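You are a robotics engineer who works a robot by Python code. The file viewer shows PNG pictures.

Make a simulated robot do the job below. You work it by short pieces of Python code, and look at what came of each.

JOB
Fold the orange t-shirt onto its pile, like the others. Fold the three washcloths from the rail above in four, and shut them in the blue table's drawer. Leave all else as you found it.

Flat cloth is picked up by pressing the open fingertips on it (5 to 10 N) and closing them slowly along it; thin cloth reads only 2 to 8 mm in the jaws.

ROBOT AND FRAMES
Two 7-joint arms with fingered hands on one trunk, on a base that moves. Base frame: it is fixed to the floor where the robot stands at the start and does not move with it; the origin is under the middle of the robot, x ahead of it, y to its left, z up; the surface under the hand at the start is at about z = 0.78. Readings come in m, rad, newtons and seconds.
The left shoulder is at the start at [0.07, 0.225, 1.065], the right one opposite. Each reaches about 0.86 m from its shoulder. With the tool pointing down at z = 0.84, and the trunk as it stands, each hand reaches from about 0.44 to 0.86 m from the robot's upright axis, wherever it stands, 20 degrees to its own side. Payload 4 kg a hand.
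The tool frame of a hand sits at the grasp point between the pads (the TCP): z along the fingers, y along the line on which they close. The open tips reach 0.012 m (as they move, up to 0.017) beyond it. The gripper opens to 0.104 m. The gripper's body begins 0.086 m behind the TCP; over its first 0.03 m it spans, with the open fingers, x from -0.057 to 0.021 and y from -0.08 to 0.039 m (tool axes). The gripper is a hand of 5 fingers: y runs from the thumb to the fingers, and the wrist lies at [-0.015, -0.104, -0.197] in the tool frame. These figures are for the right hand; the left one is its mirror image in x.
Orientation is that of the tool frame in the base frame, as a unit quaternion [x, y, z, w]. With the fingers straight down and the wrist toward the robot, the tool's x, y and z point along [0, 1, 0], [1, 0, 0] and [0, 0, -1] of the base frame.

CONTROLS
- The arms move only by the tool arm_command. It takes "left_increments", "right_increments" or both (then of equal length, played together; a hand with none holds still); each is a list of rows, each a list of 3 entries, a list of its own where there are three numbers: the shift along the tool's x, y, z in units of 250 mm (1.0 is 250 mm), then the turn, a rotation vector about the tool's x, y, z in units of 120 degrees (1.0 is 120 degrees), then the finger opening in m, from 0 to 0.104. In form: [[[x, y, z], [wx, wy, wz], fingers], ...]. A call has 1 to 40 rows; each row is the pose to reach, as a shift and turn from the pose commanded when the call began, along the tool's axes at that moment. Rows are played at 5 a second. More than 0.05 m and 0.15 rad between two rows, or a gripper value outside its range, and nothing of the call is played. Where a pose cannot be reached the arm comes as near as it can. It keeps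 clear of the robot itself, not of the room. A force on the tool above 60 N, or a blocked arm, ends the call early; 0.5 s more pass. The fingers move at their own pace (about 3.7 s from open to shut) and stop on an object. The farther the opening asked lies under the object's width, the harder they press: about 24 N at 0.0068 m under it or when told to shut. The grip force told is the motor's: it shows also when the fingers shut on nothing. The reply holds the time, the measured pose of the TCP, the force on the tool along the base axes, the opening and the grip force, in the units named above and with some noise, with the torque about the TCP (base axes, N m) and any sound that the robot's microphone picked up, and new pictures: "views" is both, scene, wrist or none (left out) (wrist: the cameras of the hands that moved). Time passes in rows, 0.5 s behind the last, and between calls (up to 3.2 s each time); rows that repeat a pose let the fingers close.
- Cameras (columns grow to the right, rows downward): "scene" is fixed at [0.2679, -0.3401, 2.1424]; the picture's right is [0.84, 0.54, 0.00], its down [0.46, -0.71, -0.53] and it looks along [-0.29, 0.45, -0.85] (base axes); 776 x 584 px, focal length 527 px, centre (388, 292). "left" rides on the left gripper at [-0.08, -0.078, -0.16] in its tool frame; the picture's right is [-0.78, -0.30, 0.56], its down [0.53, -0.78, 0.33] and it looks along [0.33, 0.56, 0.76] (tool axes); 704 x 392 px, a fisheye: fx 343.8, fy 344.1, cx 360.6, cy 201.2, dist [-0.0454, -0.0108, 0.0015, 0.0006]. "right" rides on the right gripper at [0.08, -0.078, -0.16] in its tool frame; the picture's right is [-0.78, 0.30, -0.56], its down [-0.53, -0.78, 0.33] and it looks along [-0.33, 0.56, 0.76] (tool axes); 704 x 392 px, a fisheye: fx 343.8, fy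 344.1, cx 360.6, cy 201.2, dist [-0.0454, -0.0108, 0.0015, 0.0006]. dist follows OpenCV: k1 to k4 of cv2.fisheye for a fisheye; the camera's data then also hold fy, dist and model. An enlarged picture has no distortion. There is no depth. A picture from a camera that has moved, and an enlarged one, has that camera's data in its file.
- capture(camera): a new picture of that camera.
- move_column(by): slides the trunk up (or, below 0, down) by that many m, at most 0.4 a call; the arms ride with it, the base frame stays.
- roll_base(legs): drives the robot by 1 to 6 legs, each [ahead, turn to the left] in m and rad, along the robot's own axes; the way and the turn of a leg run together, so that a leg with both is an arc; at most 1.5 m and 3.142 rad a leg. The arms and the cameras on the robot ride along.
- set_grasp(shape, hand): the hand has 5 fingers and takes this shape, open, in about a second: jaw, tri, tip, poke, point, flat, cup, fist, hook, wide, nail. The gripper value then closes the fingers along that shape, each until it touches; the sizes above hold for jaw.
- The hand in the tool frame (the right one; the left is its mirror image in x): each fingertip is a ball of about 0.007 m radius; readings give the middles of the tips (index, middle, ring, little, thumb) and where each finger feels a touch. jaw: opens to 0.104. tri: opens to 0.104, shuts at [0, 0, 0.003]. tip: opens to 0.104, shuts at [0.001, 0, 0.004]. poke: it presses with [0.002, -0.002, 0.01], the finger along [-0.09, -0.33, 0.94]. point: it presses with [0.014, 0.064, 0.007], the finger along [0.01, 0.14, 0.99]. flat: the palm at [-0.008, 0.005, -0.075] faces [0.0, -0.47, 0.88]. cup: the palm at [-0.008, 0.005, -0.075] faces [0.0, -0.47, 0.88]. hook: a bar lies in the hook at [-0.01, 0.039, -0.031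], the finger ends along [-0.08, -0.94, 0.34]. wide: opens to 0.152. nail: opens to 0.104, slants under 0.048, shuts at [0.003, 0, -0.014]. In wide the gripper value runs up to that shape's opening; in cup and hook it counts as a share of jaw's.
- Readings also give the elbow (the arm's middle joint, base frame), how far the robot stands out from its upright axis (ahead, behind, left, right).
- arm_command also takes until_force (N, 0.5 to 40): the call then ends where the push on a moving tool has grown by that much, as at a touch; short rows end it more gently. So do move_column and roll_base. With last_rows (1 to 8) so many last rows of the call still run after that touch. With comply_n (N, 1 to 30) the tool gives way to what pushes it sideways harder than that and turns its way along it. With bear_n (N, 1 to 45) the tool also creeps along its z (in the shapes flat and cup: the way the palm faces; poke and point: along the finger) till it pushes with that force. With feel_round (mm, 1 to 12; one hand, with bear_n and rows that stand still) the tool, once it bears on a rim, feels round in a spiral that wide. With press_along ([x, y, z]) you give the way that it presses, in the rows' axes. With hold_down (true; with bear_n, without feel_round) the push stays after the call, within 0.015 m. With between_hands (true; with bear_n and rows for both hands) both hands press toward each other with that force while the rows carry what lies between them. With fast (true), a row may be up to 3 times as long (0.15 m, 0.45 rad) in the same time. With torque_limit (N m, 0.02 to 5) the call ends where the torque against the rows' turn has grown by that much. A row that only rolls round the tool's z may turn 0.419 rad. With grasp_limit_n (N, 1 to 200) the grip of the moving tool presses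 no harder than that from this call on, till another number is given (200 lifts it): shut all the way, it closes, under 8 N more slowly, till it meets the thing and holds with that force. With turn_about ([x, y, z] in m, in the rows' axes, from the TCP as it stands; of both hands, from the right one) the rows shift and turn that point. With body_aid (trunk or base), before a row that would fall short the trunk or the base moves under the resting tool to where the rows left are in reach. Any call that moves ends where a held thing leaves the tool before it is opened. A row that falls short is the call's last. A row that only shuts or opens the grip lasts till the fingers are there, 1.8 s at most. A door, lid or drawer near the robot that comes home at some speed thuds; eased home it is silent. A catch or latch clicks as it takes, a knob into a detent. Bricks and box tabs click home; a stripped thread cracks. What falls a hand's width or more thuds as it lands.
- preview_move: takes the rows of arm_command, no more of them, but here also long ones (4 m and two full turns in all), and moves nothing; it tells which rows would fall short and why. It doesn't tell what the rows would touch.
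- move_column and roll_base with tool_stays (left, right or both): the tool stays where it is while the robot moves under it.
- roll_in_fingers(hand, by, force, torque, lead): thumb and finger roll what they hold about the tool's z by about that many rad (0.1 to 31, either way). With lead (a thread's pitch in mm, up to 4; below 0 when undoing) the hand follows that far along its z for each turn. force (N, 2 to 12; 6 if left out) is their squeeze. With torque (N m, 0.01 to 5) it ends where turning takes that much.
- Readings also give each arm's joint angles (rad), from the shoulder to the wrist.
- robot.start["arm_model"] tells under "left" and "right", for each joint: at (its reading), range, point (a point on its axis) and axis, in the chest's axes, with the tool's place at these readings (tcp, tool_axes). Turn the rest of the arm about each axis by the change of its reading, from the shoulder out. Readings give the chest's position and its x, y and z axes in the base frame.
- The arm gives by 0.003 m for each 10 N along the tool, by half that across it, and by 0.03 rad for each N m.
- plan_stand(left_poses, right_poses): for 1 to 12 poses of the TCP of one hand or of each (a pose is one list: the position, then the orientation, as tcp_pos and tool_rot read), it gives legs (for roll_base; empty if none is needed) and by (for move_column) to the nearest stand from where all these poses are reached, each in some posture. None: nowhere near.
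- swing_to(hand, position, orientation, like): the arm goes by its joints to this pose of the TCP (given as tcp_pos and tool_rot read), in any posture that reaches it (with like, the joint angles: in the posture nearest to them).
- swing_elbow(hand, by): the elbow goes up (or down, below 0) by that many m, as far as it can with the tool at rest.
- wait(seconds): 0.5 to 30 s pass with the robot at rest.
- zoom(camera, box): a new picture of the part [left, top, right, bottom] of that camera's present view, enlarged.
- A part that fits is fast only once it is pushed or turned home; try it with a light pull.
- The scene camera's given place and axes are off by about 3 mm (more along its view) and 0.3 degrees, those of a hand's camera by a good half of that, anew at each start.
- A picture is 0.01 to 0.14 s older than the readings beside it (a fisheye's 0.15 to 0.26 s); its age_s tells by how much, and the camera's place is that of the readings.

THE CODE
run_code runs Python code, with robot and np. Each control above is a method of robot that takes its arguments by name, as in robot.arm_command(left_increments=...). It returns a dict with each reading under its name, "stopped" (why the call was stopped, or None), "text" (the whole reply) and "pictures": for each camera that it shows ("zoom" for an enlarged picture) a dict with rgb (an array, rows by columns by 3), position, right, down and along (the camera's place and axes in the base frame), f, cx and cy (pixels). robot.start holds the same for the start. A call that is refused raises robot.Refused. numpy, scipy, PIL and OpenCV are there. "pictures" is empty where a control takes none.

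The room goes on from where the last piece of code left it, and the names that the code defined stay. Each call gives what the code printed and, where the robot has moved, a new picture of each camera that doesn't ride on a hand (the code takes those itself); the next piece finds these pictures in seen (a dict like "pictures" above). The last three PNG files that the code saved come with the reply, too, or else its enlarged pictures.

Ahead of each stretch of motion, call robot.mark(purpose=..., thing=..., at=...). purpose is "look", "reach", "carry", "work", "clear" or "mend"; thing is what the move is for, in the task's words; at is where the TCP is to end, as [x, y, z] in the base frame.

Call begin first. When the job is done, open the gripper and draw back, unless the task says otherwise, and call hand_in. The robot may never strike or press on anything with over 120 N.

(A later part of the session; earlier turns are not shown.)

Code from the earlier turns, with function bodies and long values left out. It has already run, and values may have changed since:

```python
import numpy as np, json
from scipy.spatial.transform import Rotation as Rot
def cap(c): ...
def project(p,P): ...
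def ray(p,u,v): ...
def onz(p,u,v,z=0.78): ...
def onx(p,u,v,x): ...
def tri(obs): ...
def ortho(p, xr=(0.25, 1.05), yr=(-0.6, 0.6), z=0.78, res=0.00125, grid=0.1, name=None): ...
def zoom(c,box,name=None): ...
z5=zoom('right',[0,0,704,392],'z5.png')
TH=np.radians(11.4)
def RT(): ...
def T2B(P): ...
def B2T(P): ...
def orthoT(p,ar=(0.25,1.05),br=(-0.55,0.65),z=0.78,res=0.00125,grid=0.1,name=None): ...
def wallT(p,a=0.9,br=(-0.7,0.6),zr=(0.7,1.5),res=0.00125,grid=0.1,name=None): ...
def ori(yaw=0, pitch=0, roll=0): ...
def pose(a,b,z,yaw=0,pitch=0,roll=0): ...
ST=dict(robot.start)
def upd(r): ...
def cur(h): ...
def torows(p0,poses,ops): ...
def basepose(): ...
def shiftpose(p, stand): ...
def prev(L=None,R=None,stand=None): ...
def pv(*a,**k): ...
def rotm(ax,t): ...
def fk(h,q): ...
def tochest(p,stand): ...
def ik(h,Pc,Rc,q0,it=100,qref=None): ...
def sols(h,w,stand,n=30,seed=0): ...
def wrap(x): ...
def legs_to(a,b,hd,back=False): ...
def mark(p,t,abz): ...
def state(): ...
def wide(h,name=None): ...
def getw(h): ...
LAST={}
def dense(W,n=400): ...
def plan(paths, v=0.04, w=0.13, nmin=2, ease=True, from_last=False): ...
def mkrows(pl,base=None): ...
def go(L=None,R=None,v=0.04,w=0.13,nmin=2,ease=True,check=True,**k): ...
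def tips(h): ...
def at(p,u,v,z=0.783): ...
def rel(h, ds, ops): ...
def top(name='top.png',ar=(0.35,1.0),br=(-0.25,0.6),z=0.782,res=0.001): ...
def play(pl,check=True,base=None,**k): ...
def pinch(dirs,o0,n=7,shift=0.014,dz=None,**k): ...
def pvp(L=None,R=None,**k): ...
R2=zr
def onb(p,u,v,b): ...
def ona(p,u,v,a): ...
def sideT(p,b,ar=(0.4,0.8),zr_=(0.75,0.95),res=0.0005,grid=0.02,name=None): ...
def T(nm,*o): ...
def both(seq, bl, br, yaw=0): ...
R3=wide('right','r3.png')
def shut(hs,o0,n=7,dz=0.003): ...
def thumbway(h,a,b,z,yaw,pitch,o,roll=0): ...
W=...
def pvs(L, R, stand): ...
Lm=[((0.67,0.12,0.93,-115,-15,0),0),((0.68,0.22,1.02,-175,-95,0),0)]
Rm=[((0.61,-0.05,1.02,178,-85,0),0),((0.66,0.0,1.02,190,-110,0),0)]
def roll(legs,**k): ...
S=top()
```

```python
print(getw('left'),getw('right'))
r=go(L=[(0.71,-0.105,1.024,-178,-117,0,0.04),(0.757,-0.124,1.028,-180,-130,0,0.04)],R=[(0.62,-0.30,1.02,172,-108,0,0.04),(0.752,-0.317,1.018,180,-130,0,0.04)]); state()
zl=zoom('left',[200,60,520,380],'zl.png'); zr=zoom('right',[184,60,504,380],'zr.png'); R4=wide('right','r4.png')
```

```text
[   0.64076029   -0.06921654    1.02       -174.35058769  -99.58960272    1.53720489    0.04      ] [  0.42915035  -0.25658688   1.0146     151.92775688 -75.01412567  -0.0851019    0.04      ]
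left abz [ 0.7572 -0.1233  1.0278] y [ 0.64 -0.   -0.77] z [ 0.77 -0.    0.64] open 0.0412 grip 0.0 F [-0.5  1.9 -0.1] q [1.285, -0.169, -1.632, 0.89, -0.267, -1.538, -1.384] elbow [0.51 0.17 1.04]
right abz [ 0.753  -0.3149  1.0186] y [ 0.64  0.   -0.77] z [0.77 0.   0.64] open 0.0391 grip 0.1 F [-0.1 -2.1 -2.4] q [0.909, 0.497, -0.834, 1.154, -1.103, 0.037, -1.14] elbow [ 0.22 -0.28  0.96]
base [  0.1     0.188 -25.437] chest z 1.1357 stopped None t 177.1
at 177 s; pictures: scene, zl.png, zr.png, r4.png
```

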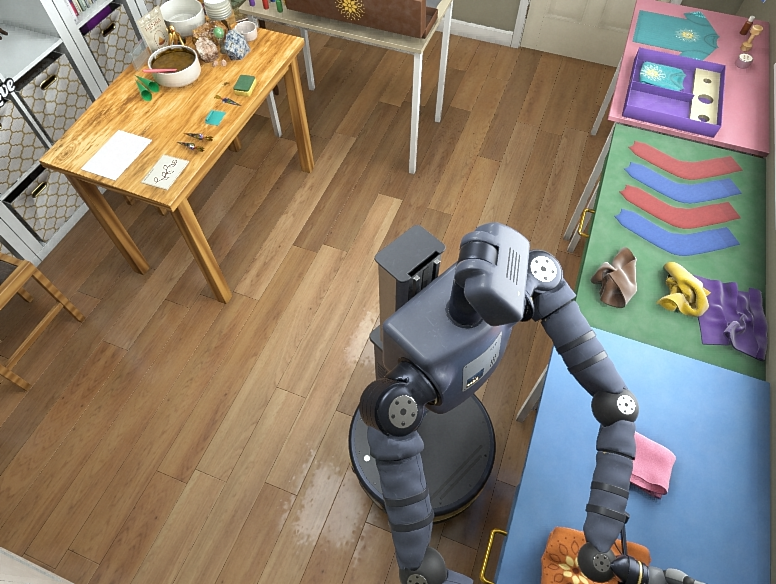

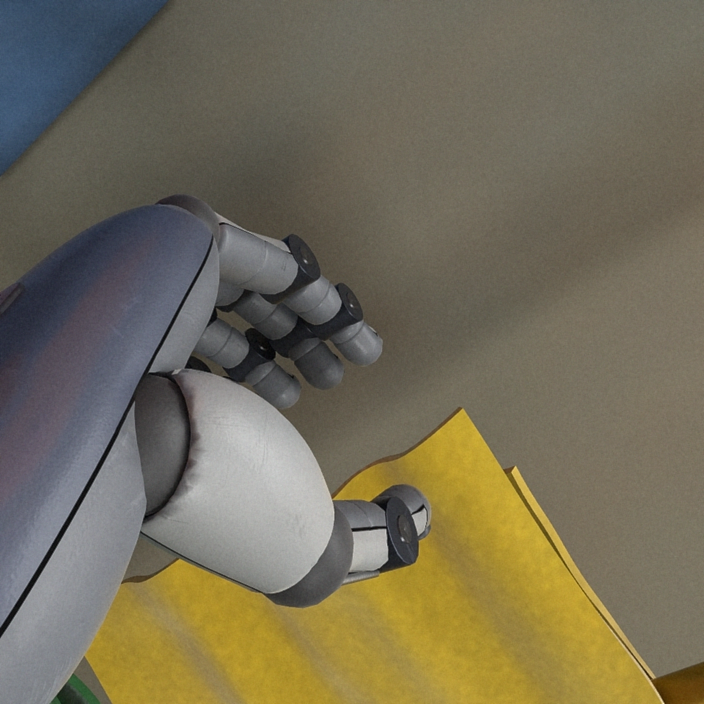

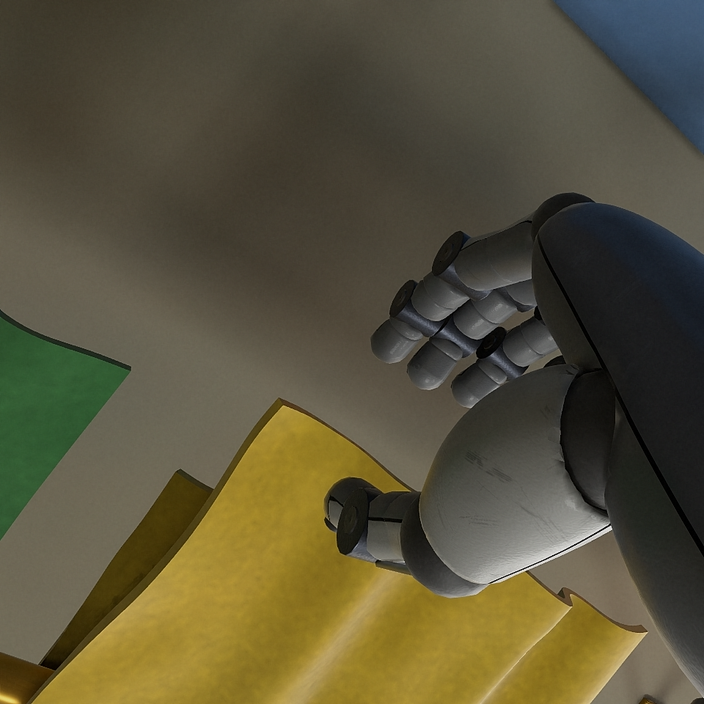

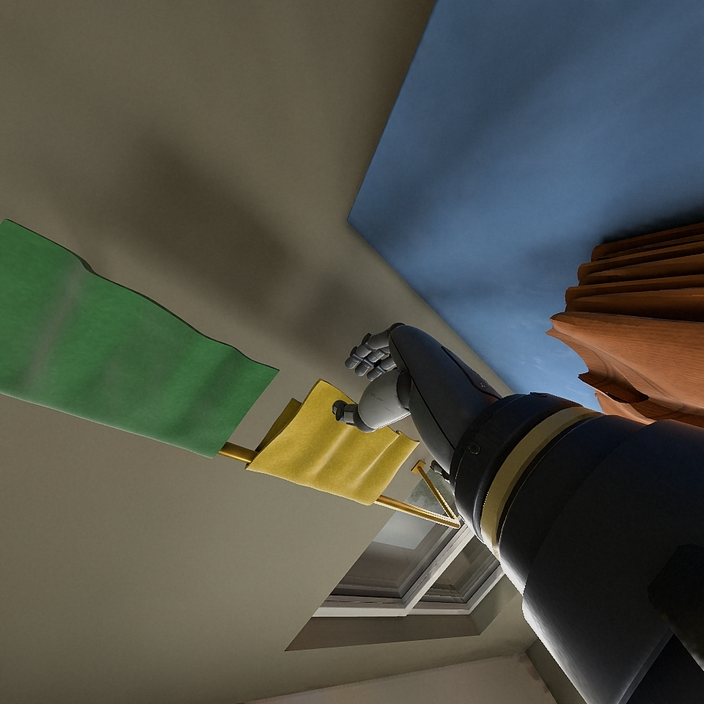

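```python
yl=T('yellow FL',(zl,462,408),(zr,646,631),(R3,299,358)); yr=T('yellow FR',(zr,281,401),(R3,63,208),(R2,125,360))
gl=T('green FL',(zr,130,369),(z5,530,312)); gr=T('green FR',(R4,5,219),(z5,563,361))
Lg=[(0.782,-0.124,1.046,-180,-133,0,0.04),(0.797,-0.124,1.067,-180,-135,0,0.04)]; Rg=[(0.778,-0.317,1.036,180,-133,0,0.04),(0.794,-0.317,1.058,180,-135,0,0.04)]
seq=[(0.74,0,1.105,-122,0),(0.65,0,1.19,-102,0),(0.55,0.015,1.245,-85,0),(0.53,0.07,1.235,-72,0)]
L,R=both(seq,-0.124,-0.317)
print(pvp(Lg+L,Rg+R,v=0.026))
```

```text
yellow FL [ 0.7948 -0.1071  1.0535] [0.0003 0.0005 0.0008]
yellow FR [ 0.7916 -0.3328  1.0428] [0.0006 0.0012 0.0013]
green FL [ 0.8008 -0.3831  1.0642] [0.0005 0.0005]
green FR [ 0.7917 -0.6197  1.0601] [0.0027 0.0027]
(19, 'every row is in reach')
at 177 s; pictures: scene
```

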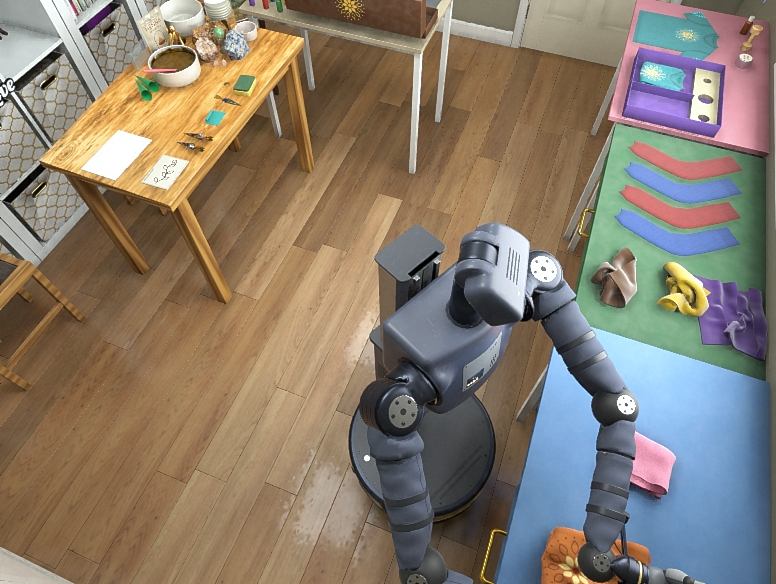

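```python
lay=[(0.50,1.2,-60),(0.41,1.09,-46),(0.42,1.045,-45),(0.56,0.925,-45),(0.49,0.89,-45),(0.44,0.807,-45)]
for hd in (5,15,22):
    LL=[(w,0) for w in Lg+L]+[((a,0.475,z,-180,p,0),1) for a,z,p in lay]
    RR=[(w,0) for w in Rg+R]+[((a,0.277,z,180,p,0),1) for a,z,p in lay]
    print(hd,pvs(LL,RR,(0.10,0.19,hd,0)))
mark('reach','yellow washcloth',(0.797,-0.124,1.067))
r=go(L=Lg,R=Rg,v=0.015); state()
zl=zoom('left',[250,140,480,370],'zl.png'); zr=zoom('right',[224,140,454,370],'zr.png')
```

```text
5 every row is in reach
15 every row is in reach
22 every row is in reach
left abz [ 0.7974 -0.1239  1.0675] y [ 0.71 -0.   -0.71] z [0.71 0.   0.71] open 0.0412 grip 0.0 F [-2.6  3.  -1.7] q [1.34, -0.201, -1.644, 0.709, -0.307, -1.403, -1.353] elbow [0.5  0.16 1.06]
right abz [ 0.793  -0.3181  1.0574] y [ 0.71 -0.   -0.71] z [ 0.71 -0.    0.71] open 0.0391 grip 0.0 F [-1.4 -2.5 -3.1] q [0.932, 0.236, -0.45, 0.913, -1.18, 0.246, -1.422] elbow [ 0.28 -0.22  0.96]
base [  0.1     0.188 -25.437] chest z 1.1358 stopped None t 179.4
at 179 s; pictures: scene, zl.png, zr.png
```

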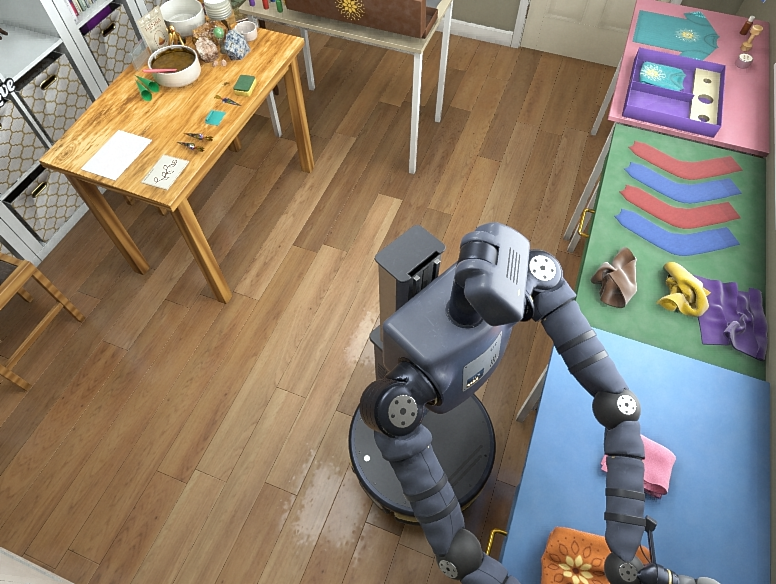

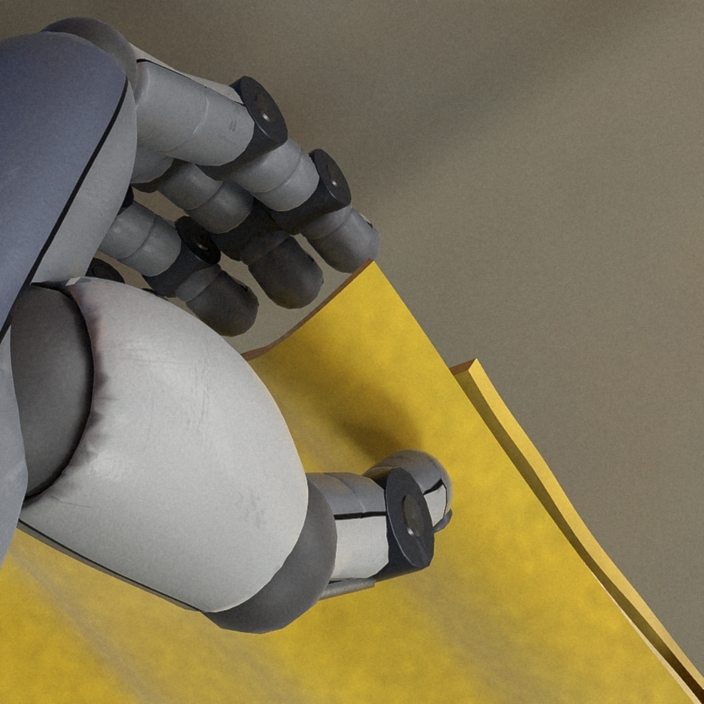

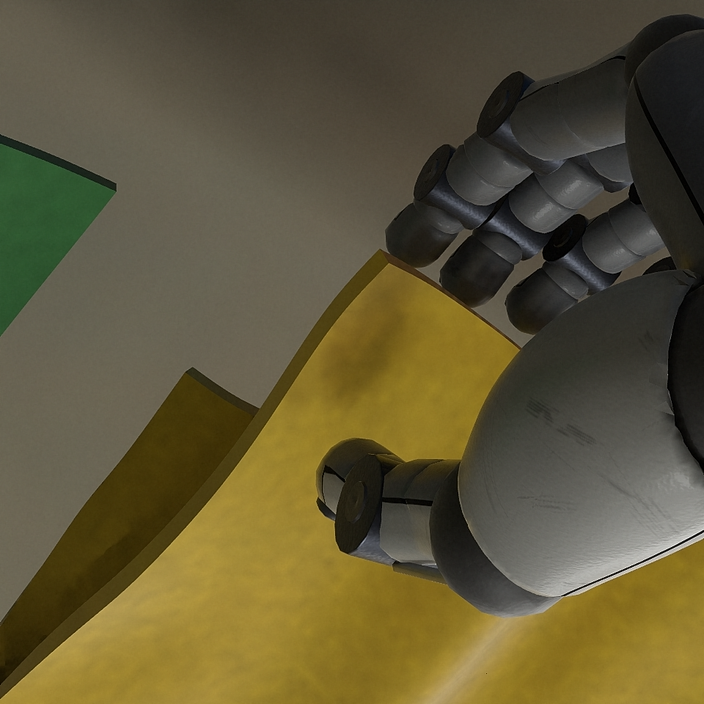

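```python
mark('work','yellow washcloth: pinch the corners',(0.797,-0.124,1.07))
r=shut(['left','right'],0.04); state()
assert ST['left_opening']>0.002 and ST['right_opening']>0.002
def about_base(w,dh):
    a0,b0,_=basepose(); c,s=np.cos(np.radians(dh)),np.sin(np.radians(dh)); x,y=w[0]-a0,w[1]-b0
    return (a0+c*x-s*y,b0+s*x+c*y,w[2],w[3]+dh)+tuple(w[4:])
dh=12-basepose()[2]
seq=[(0.74,0,1.105,-122,0),(0.65,0,1.19,-102,0),(0.55,0.01,1.245,-85,0)]
L,R=both(seq,-0.124,-0.318)
L+=[(0.545,0.0,1.235,-195,-70,0,0),about_base((0.47,0.462,1.17,-180,-52,0,0),-dh)]
R+=[(0.495,-0.188,1.235,165,-70,0,0),about_base((0.47,0.267,1.17,180,-52,0,0),-dh)]
print(np.round(L[-1],3),np.round(R[-1],3))
mark('carry','yellow washcloth',(0.47,0.462,1.17))
r=go(L=L,R=R,v=0.026,w=0.12); state()
zl=zoom('left',[200,100,480,380],'zl.png'); zr=zoom('right',[224,100,504,380],'zr.png')
```

```text
left abz [ 0.7977 -0.1234  1.0698] y [ 0.71 -0.   -0.71] z [0.71 0.   0.71] open 0.0062 grip 24.6 F [-2.3  2.1 -1.9] q [1.346, -0.197, -1.641, 0.716, -0.305, -1.407, -1.356] elbow [0.5  0.16 1.06]
right abz [ 0.7933 -0.3181  1.0601] y [ 0.7  -0.   -0.71] z [0.71 0.   0.7 ] open 0.0068 grip 24.0 F [-1.  -2.  -3.2] q [0.937, 0.241, -0.463, 0.916, -1.183, 0.241, -1.407] elbow [ 0.28 -0.22  0.96]
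base [  0.1     0.188 -25.437] chest z 1.1358 stopped None t 182.7
[   0.561    0.18     1.17  -217.437  -52.       0.       0.   ] [  0.442   0.025   1.17  142.563 -52.      0.      0.   ]
left abz [0.5593 0.18   1.1695] y [-0.49  0.37 -0.79] z [ 0.63 -0.47 -0.61] open 0.0015 grip 24.1 F [-0.5 -0.9 -0.8] q [2.135, 0.888, -1.356, 2.107, 1.995, -1.801, -2.04] elbow [0.53 0.51 1.26]
right abz [0.4425 0.0261 1.1699] y [-0.49  0.38 -0.79] z [ 0.63 -0.48 -0.62] open 0.0015 grip 24.0 F [1.7 0.5 0.3] q [2.264, 0.223, -1.445, 1.862, -1.093, 1.7, 1.89] elbow [ 0.27 -0.2   1.35]
base [  0.1     0.188 -25.437] chest z 1.1356 stopped None t 190.1
at 191 s; pictures: scene, zl.png, zr.png
```

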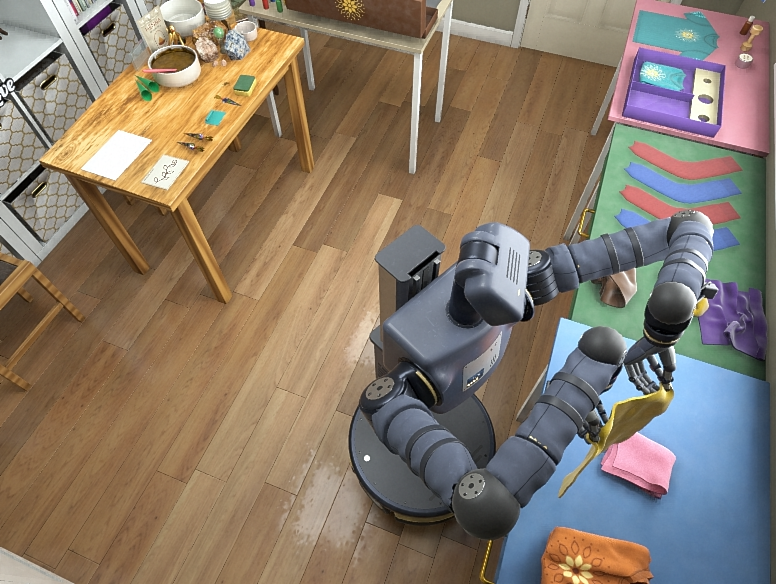

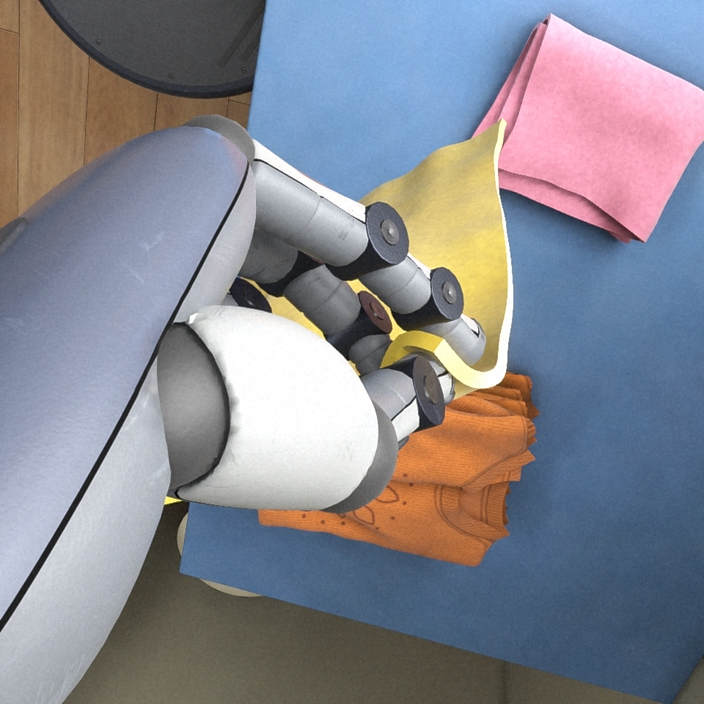

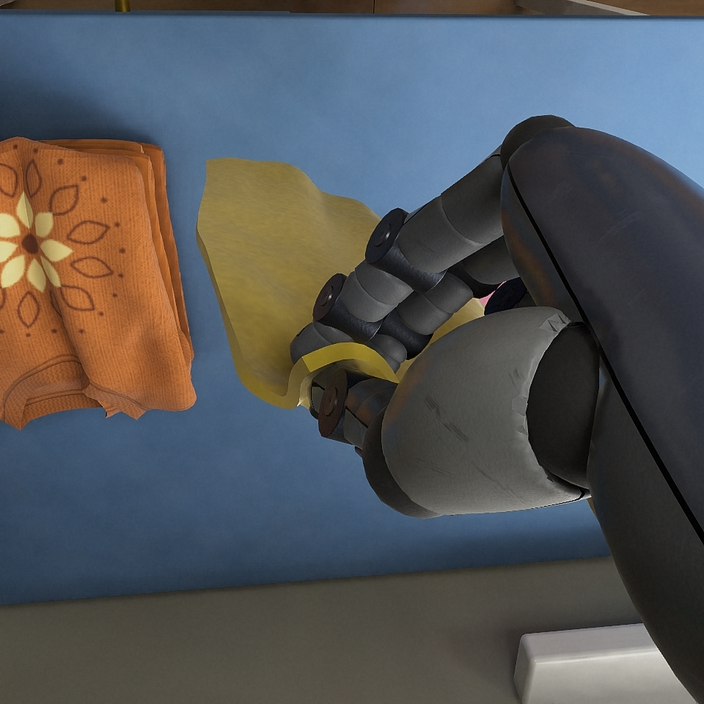

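```python
zs=zoom('scene',[530,370,690,520]); T('low right',(zr,207,160),(zs,*project(zs,onz(seen['scene'],559,497,0.9))))
r=roll([[0,float(np.radians(dh))]]); state()
mark('work','yellow washcloth: lay the first half',(0.56,0.472,0.925))
seq=[(0.418,0,1.09,-46,0),(0.425,0,1.047,-45,0),(0.49,0,0.992,-45,0),(0.562,0,0.925,-45,0)]
L,R=both(seq,0.472,0.277)
r=go(L=L,R=R,v=0.022,w=0.12); state()
zl=zoom('left',[200,60,560,392],'zl.png'); zr=zoom('right',[144,60,504,392],'zr.png'); S=top()
```

```text
low right [ 0.4686 -0.0228  0.8898] [0.0003 0.0003]
left abz [0.4717 0.4605 1.17  ] y [-0.62 -0.   -0.79] z [ 0.79  0.01 -0.62] open 0.0012 grip 23.9 F [ 0.2  0.6 -0.6] q [2.135, 0.885, -1.354, 2.105, 1.997, -1.801, -2.039] elbow [0.25 0.7  1.26]
right abz [0.4727 0.2683 1.1696] y [-0.62  0.   -0.79] z [ 0.79  0.   -0.62] open 0.0012 grip 24.0 F [-1.   0.6  0.7] q [2.262, 0.223, -1.445, 1.862, -1.093, 1.7, 1.892] elbow [ 0.47 -0.01  1.35]
base [ 0.099  0.194 12.263] chest z 1.1356 stopped None t 195.3
left abz [0.5626 0.4723 0.9244] y [-0.71 -0.   -0.71] z [ 0.71 -0.   -0.71] open 0.0012 grip 24.3 F [-0.6  1.4 -0.1] q [1.642, 0.831, -1.651, 2.014, 1.487, -1.447, -2.164] elbow [0.3  0.7  1.15]
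right abz [0.5624 0.2761 0.9244] y [-0.71  0.   -0.71] z [ 0.71 -0.   -0.71] open 0.0012 grip 24.1 F [-1.   1.6  1.7] q [1.845, 0.241, -1.85, 1.862, -1.511, 1.326, 1.812] elbow [ 0.54 -0.01  1.22]
base [ 0.099  0.194 12.263] chest z 1.1354 stopped None t 199.4
at 200 s; pictures: scene, zl.png, zr.png, top.png
```

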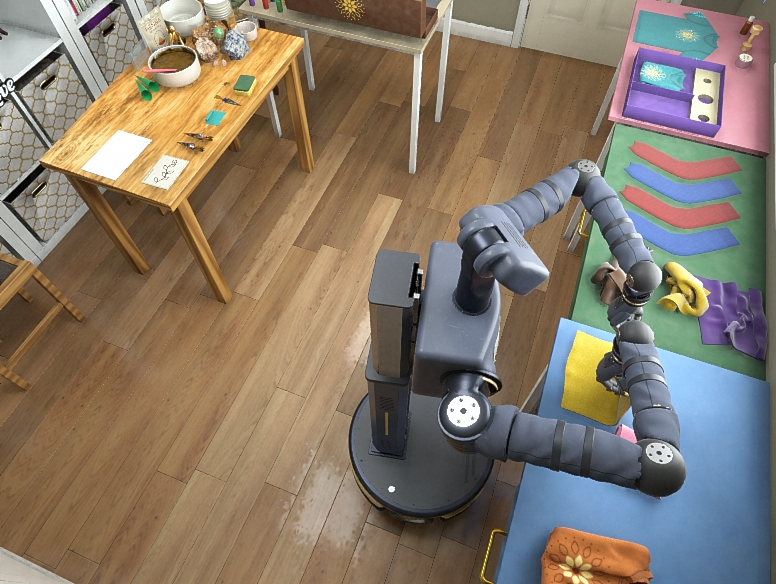

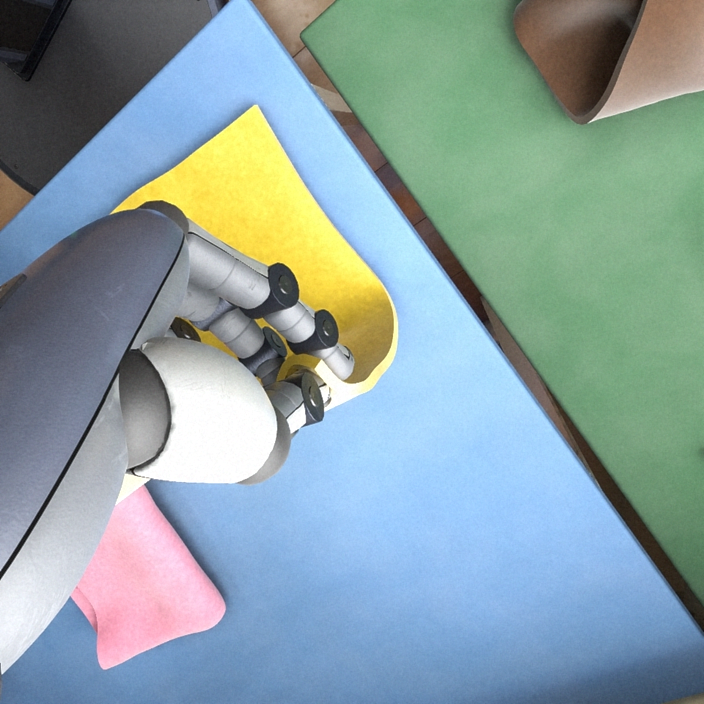

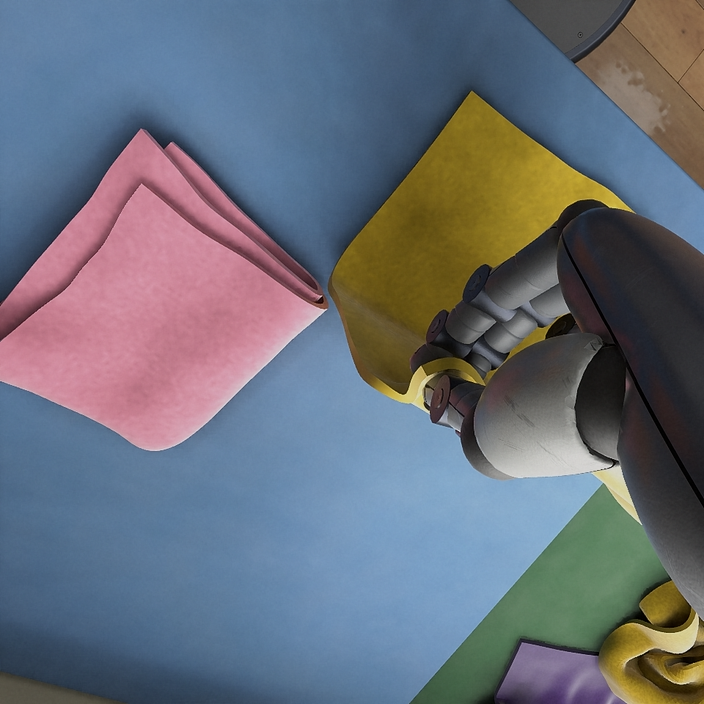

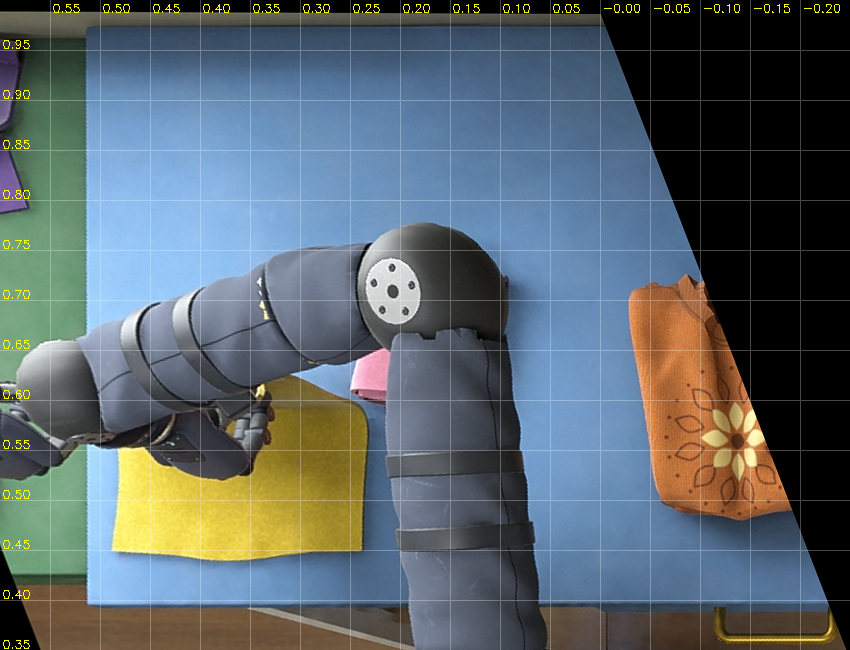

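```python
print(at(zl,256,105,0.784),at(zr,472,92,0.784))
mark('work','yellow washcloth: fold in half',(0.47,0.475,0.807))
L=[(0.53,0.473,0.905,-180,-45,0,0),(0.49,0.474,0.857,-180,-45,0,0),(0.470,0.475,0.808,-180,-45,0,0)]
R=[(0.53,0.274,0.905,180,-45,0,0),(0.49,0.271,0.857,180,-45,0,0),(0.470,0.269,0.808,180,-45,0,0)]
r=go(L=L,R=R,v=0.018,w=0.12); state()
zl=zoom('left',[200,60,560,392],'zl.png'); zr=zoom('right',[144,60,504,392],'zr.png'); S=top()
```

```text
[0.445  0.4903 0.784 ] [0.4458 0.2455 0.784 ]
left abz [0.4694 0.4752 0.8092] y [-0.71 -0.   -0.71] z [ 0.71 -0.   -0.71] open 0.0012 grip 23.8 F [ 0.6 -0.2  1.1] q [1.433, 0.977, -1.836, 2.279, 1.126, -1.279, -1.97] elbow [0.26 0.73 1.1 ]
right abz [0.4693 0.269  0.8086] y [-0.71 -0.   -0.71] z [ 0.71  0.   -0.71] open 0.0012 grip 24.1 F [0.8 2.1 1.7] q [1.684, 0.096, -2.039, 2.044, -1.808, 1.194, 2.21] elbow [0.54 0.04 1.16]
base [ 0.099  0.194 12.263] chest z 1.1324 stopped None t 202.4
at 202 s; pictures: scene, zl.png, zr.png, top.png
```

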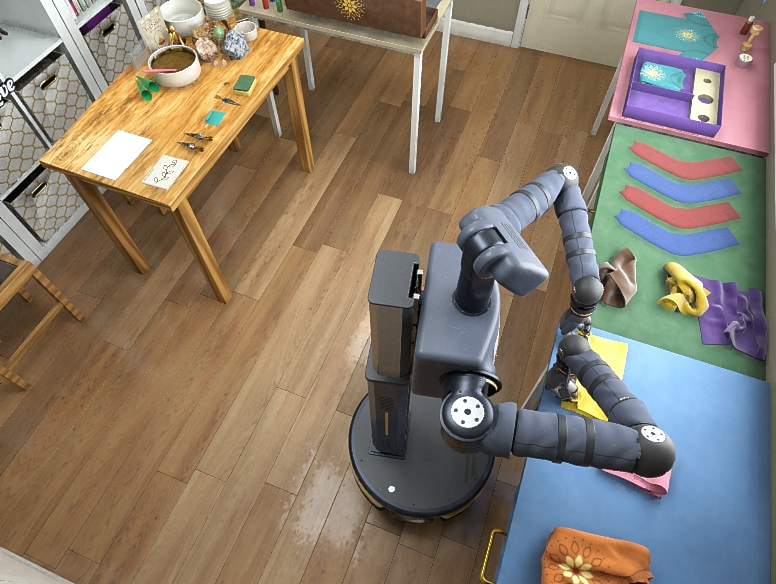

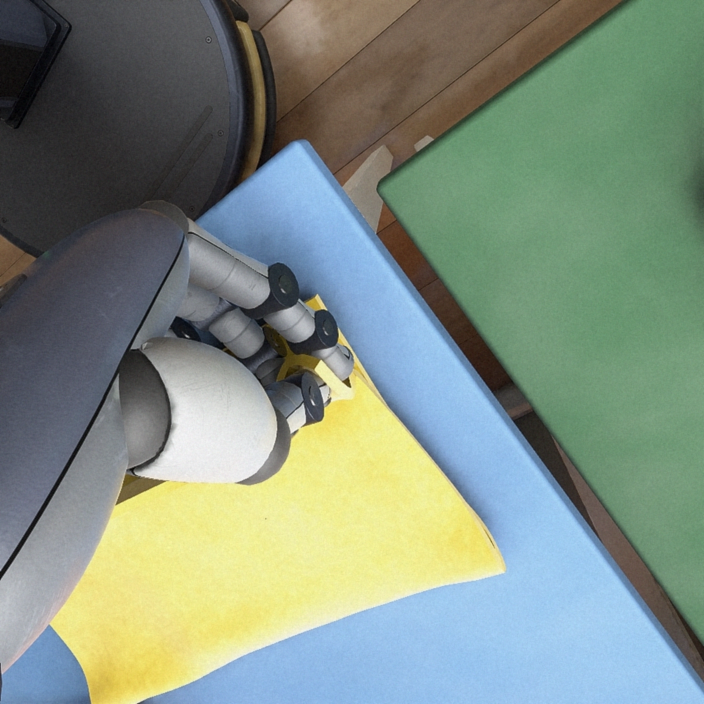

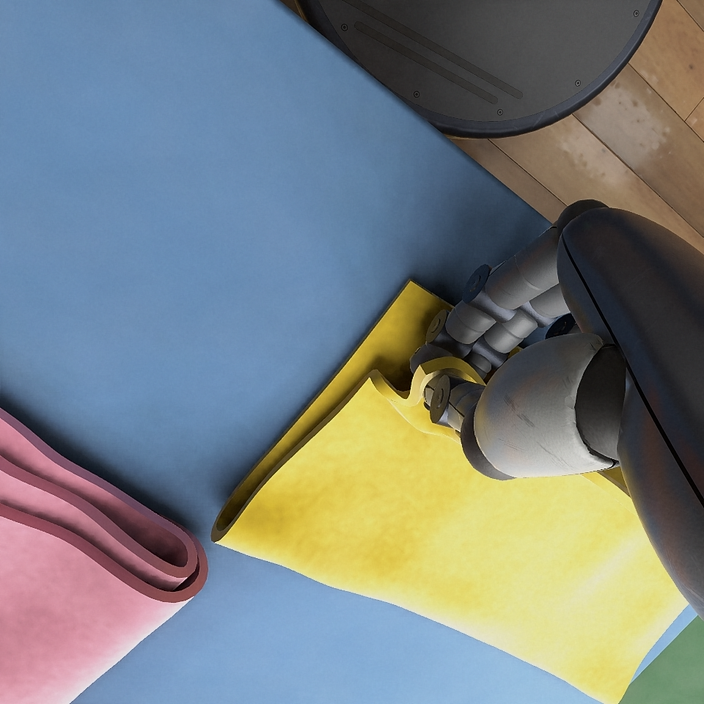

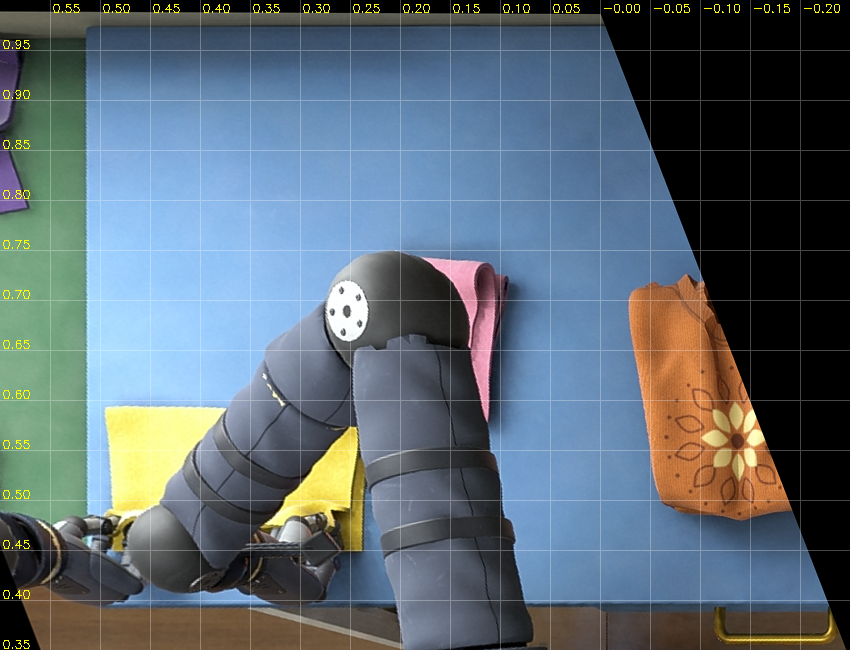

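```python
print('fold',at(zl,504,573,0.792),at(zr,213,541,0.792))
mark('clear','yellow washcloth',(0.435,0.476,0.82))
r=go(L=[(0.473,0.476,0.809,-180,-45,0,0),(0.473,0.476,0.813,-180,-45,0,0.018)],R=[(0.477,0.261,0.809,180,-45,0,0),(0.477,0.261,0.813,180,-45,0,0.018)],v=0.0025,ease=False)
mark('reach','yellow washcloth: left end',(0.515,0.47,0.825))
r=go(L=[(0.44,0.478,0.82,-178,-42,0,0.024),(0.45,0.485,0.87,-140,-22,0,0.028),(0.517,0.472,0.828,-90,3,0,0.028)],
     R=[(0.444,0.26,0.82,178,-42,0,0.024),(0.46,0.20,0.90,178,-48,0,0.034),(0.56,0.08,1.02,185,-65,0,0.04)],v=0.025,w=0.13)
state(); print(tips('left'))
zl=zoom('left',[200,60,560,392],'zl.png'); S=top()
```

```text
fold [0.5954 0.4835 0.792 ] [0.5877 0.2416 0.792 ]
left abz [0.5167 0.4719 0.8281] y [-0.   -1.    0.05] z [-0.   -0.05 -1.  ] open 0.0264 grip 0.1 F [-2.2  1.3 -0.1] q [1.328, 0.965, -1.595, 1.688, 2.084, -1.079, -1.283] elbow [0.26 0.72 1.09]
right abz [0.5603 0.0804 1.0202] y [-0.42 -0.04 -0.9 ] z [ 0.9   0.08 -0.43] open 0.0381 grip 0.0 F [ 0.1  2.9 -1.7] q [2.194, 0.916, -1.944, 2.505, -1.73, 1.405, 1.7] elbow [ 0.44 -0.22  1.26]
base [ 0.099  0.194 12.263] chest z 1.1359 stopped None t 208.2
[[0.5104 0.4515 0.8251]
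 [0.5275 0.4507 0.8254]
 [0.544  0.4496 0.8293]
 [0.5598 0.4502 0.8407]
 [0.5166 0.4932 0.824 ]]
at 208 s; pictures: scene, zl.png, top.png
```

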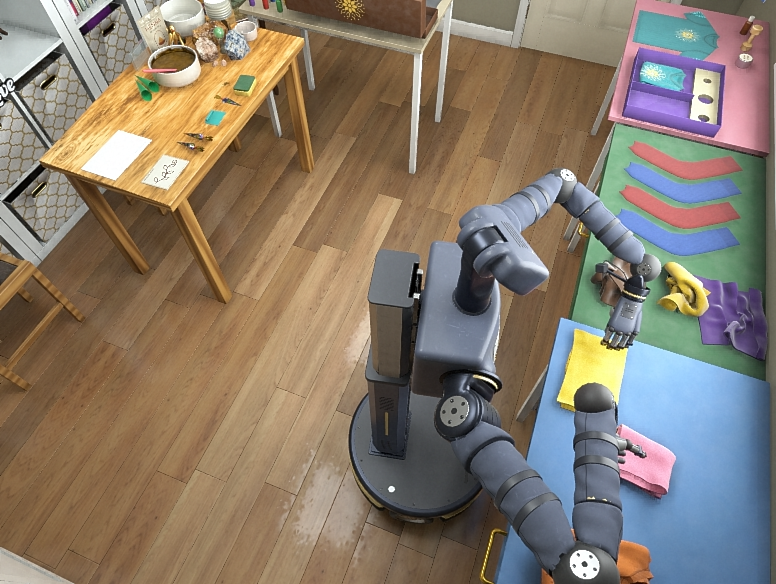

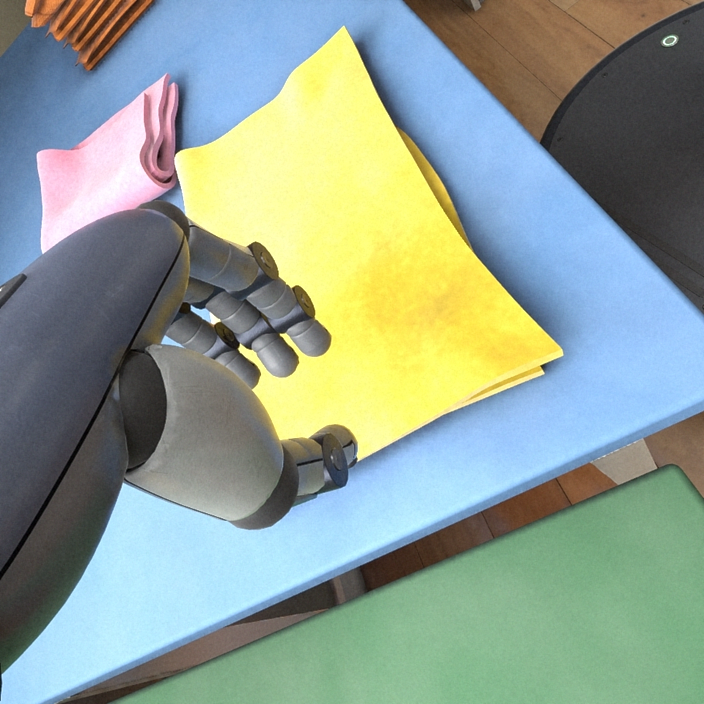

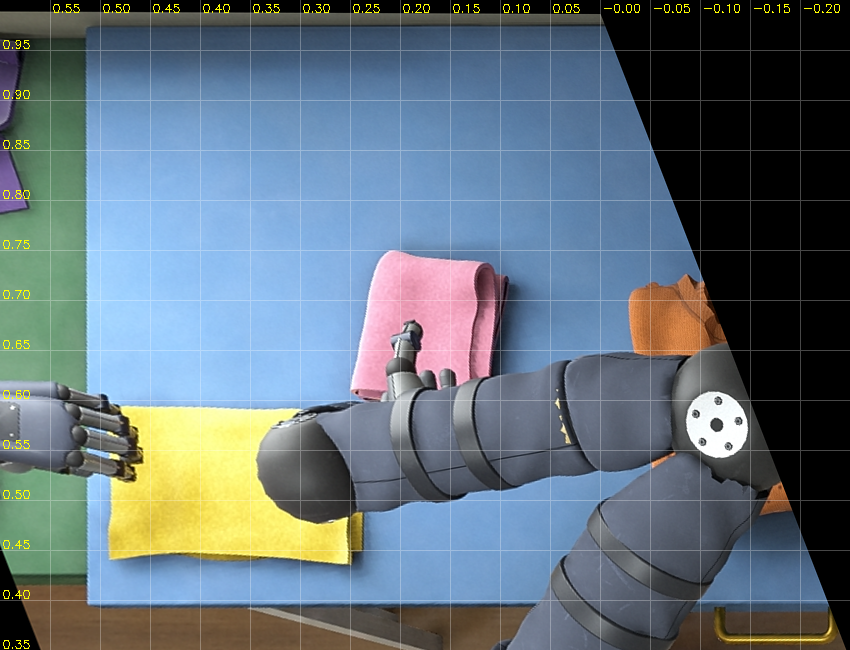

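```python
print('left end',at(zl,562,353,0.786),at(zl,450,412,0.787),at(zl,360,460,0.787),'right end',at(zl,345,26,0.787),at(zl,176,152,0.793))
mark('reach','yellow washcloth: left end',(0.518,0.466,0.796))
r=go(L=[(0.518,0.4655,0.805,-90,2,0,0.028)],v=0.012,ease=False)
r=go(L=[(0.518,0.4655,0.792,-90,2,0,0.028)],v=0.003,ease=False,until_force=6)
state(); print(tips('left'))
F=B2T(ST['left_ft_force'])[2]
mark('work','yellow washcloth: pinch the left end',(0.518,0.455,0.796))
r=pinch({'left':(0,-1)},0.028,n=7,shift=0.010,dz={'left':-max(0,7.5-F)*0.0004})
state()
zl=zoom('left',[200,60,560,392],'zl.png'); S=top()
```

```text
left end [0.4365 0.4909 0.786 ] [0.4833 0.4916 0.787 ] [0.5271 0.492  0.787 ] right end [0.4325 0.2326 0.787 ] [0.5852 0.2189 0.793 ]
STOPPED: stopped in row 5 (left hand): the force on the tool changed by as much as was asked; the commanded pose now lies on the row's line, as far along as the tool got
left abz [0.5185 0.465  0.7971] y [-0.   -1.    0.03] z [-0.01 -0.03 -1.  ] open 0.0291 grip 0.0 F [-1.7 -0.1  2.9] q [1.272, 0.923, -1.604, 1.651, 2.042, -1.042, -1.293] elbow [0.27 0.71 1.07]
right abz [0.5599 0.0805 1.02  ] y [-0.42 -0.04 -0.91] z [ 0.9   0.08 -0.42] open 0.0381 grip 0.0 F [ 0.6  2.9 -0.7] q [2.192, 0.915, -1.944, 2.505, -1.73, 1.407, 1.702] elbow [ 0.44 -0.22  1.26]
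base [ 0.099  0.194 12.263] chest z 1.1358 stopped stopped in row 5 (left hand): the force on the tool changed by as much as was asked; the commanded pose now lies on the row's line, as far along as the tool got t 211.2
[[0.5125 0.4439 0.794 ]
 [0.5294 0.4438 0.794 ]
 [0.5458 0.4426 0.7977]
 [0.5617 0.4431 0.8091]
 [0.5184 0.4867 0.7937]]
left abz [0.5191 0.455  0.7982] y [ 0.   -1.    0.04] z [-0.   -0.04 -1.  ] open 0.0071 grip 23.9 F [-0.4  1.4  7.8] q [1.271, 0.913, -1.602, 1.669, 2.03, -1.023, -1.267] elbow [0.27 0.71 1.07]
right abz [0.5596 0.0803 1.0201] y [-0.42 -0.04 -0.91] z [ 0.9   0.08 -0.42] open 0.0381 grip 0.1 F [ 0.7  2.9 -0.7] q [2.192, 0.915, -1.944, 2.505, -1.731, 1.407, 1.703] elbow [ 0.44 -0.22  1.26]
base [ 0.099  0.194 12.263] chest z 1.1359 stopped None t 213.5
at 214 s; pictures: scene, zl.png, top.png
```

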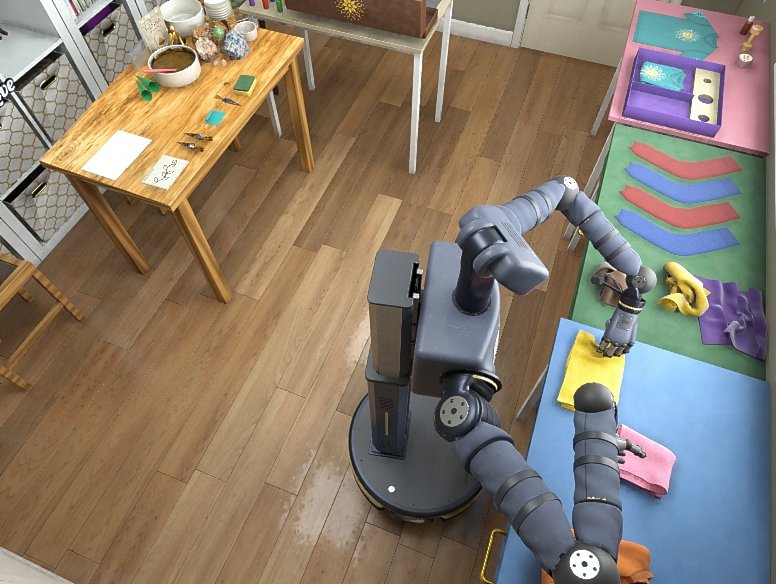

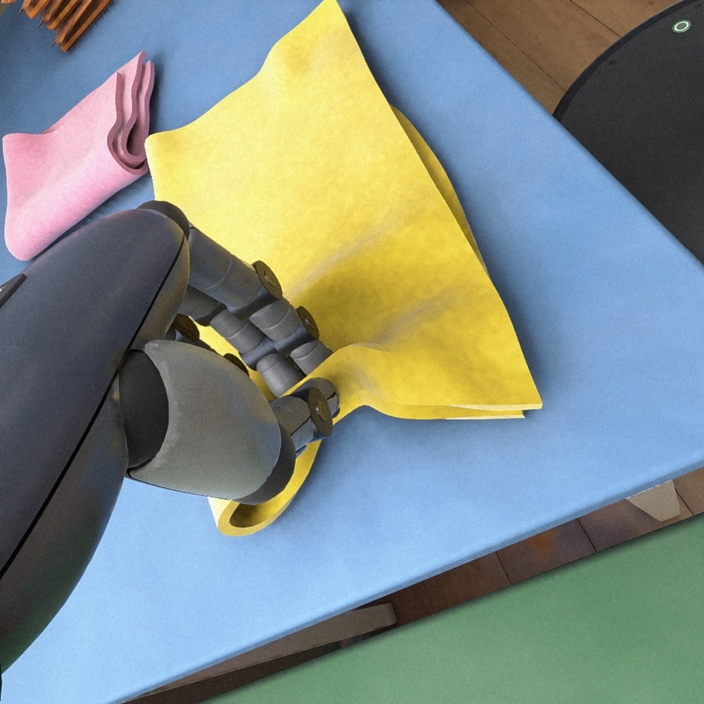

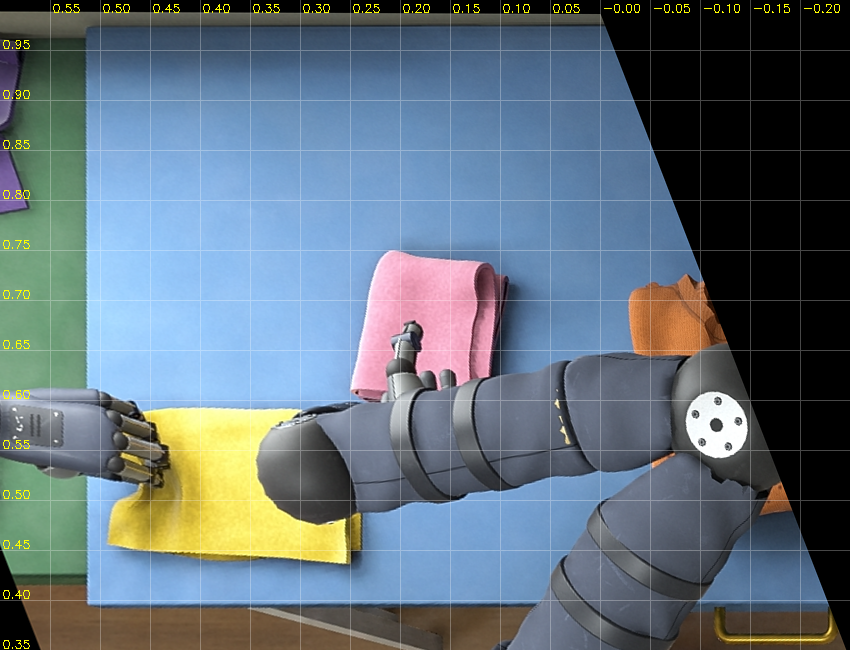

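```python
mark('work','yellow washcloth: fold in four',(0.517,0.275,0.832))
L=[(0.519,0.443,0.842,-90,-6,0,0),(0.518,0.378,0.878,-90,-25,0,0),(0.517,0.318,0.858,-90,-47,0,0),(0.517,0.291,0.828,-90,-62,0,0)]
R=[(0.58,0.06,1.02,186,-68,0,0.04),(0.61,0.01,1.025,188,-74,0,0.04),(0.635,-0.03,1.03,190,-80,0,0.04),(0.64,-0.045,1.03,190,-82,0,0.04)]
r=go(L=L,R=R,v=0.018,w=0.11); state()
zl=zoom('left',[200,60,560,392],'zl0.png')
r=go(L=[(0.517,0.277,0.832,-90,-58,0,0.028)],nmin=6,ease=False); state(); print(tips('left'))
zl=zoom('left',[200,60,560,392],'zl.png'); S=top()
```

```text
left abz [0.5159 0.2911 0.8234] y [ 0.   -0.47 -0.88] z [-0.    0.88 -0.47] open 0.0028 grip 23.9 F [-1.3  0.4  2.4] q [1.527, -0.093, -1.922, 1.47, 1.473, -1.653, -0.195] elbow [0.45 0.45 1.11]
right abz [ 0.6402 -0.0449  1.0298] y [-0.14 -0.03 -0.99] z [ 0.97  0.17 -0.14] open 0.0381 grip 0.0 F [0.2 2.6 0.5] q [2.162, 1.559, -2.053, 2.47, -2.145, 1.199, 1.056] elbow [ 0.31 -0.33  1.14]
base [ 0.099  0.194 12.263] chest z 1.1354 stopped None t 217.0
left abz [0.5177 0.2768 0.8317] y [-0.   -0.53 -0.85] z [ 0.01  0.85 -0.53] open 0.0267 grip 0.0 F [-2.   1.1 -0.2] q [1.395, -0.051, -1.723, 1.484, 1.321, -1.773, -0.229] elbow [0.45 0.46 1.08]
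right abz [ 0.6406 -0.0449  1.0296] y [-0.14 -0.03 -0.99] z [ 0.97  0.17 -0.14] open 0.0381 grip 0.1 F [-0.2  0.7 -1. ] q [2.159, 1.559, -2.056, 2.47, -2.15, 1.196, 1.058] elbow [ 0.31 -0.33  1.14]
base [ 0.099  0.194 12.263] chest z 1.1366 stopped None t 218.7
[[0.5123 0.2694 0.812 ]
 [0.5285 0.2696 0.8118]
 [0.5458 0.2651 0.813 ]
 [0.5608 0.2534 0.8181]
 [0.5187 0.2908 0.8479]]
at 219 s; pictures: scene, zl0.png, zl.png, top.png
```

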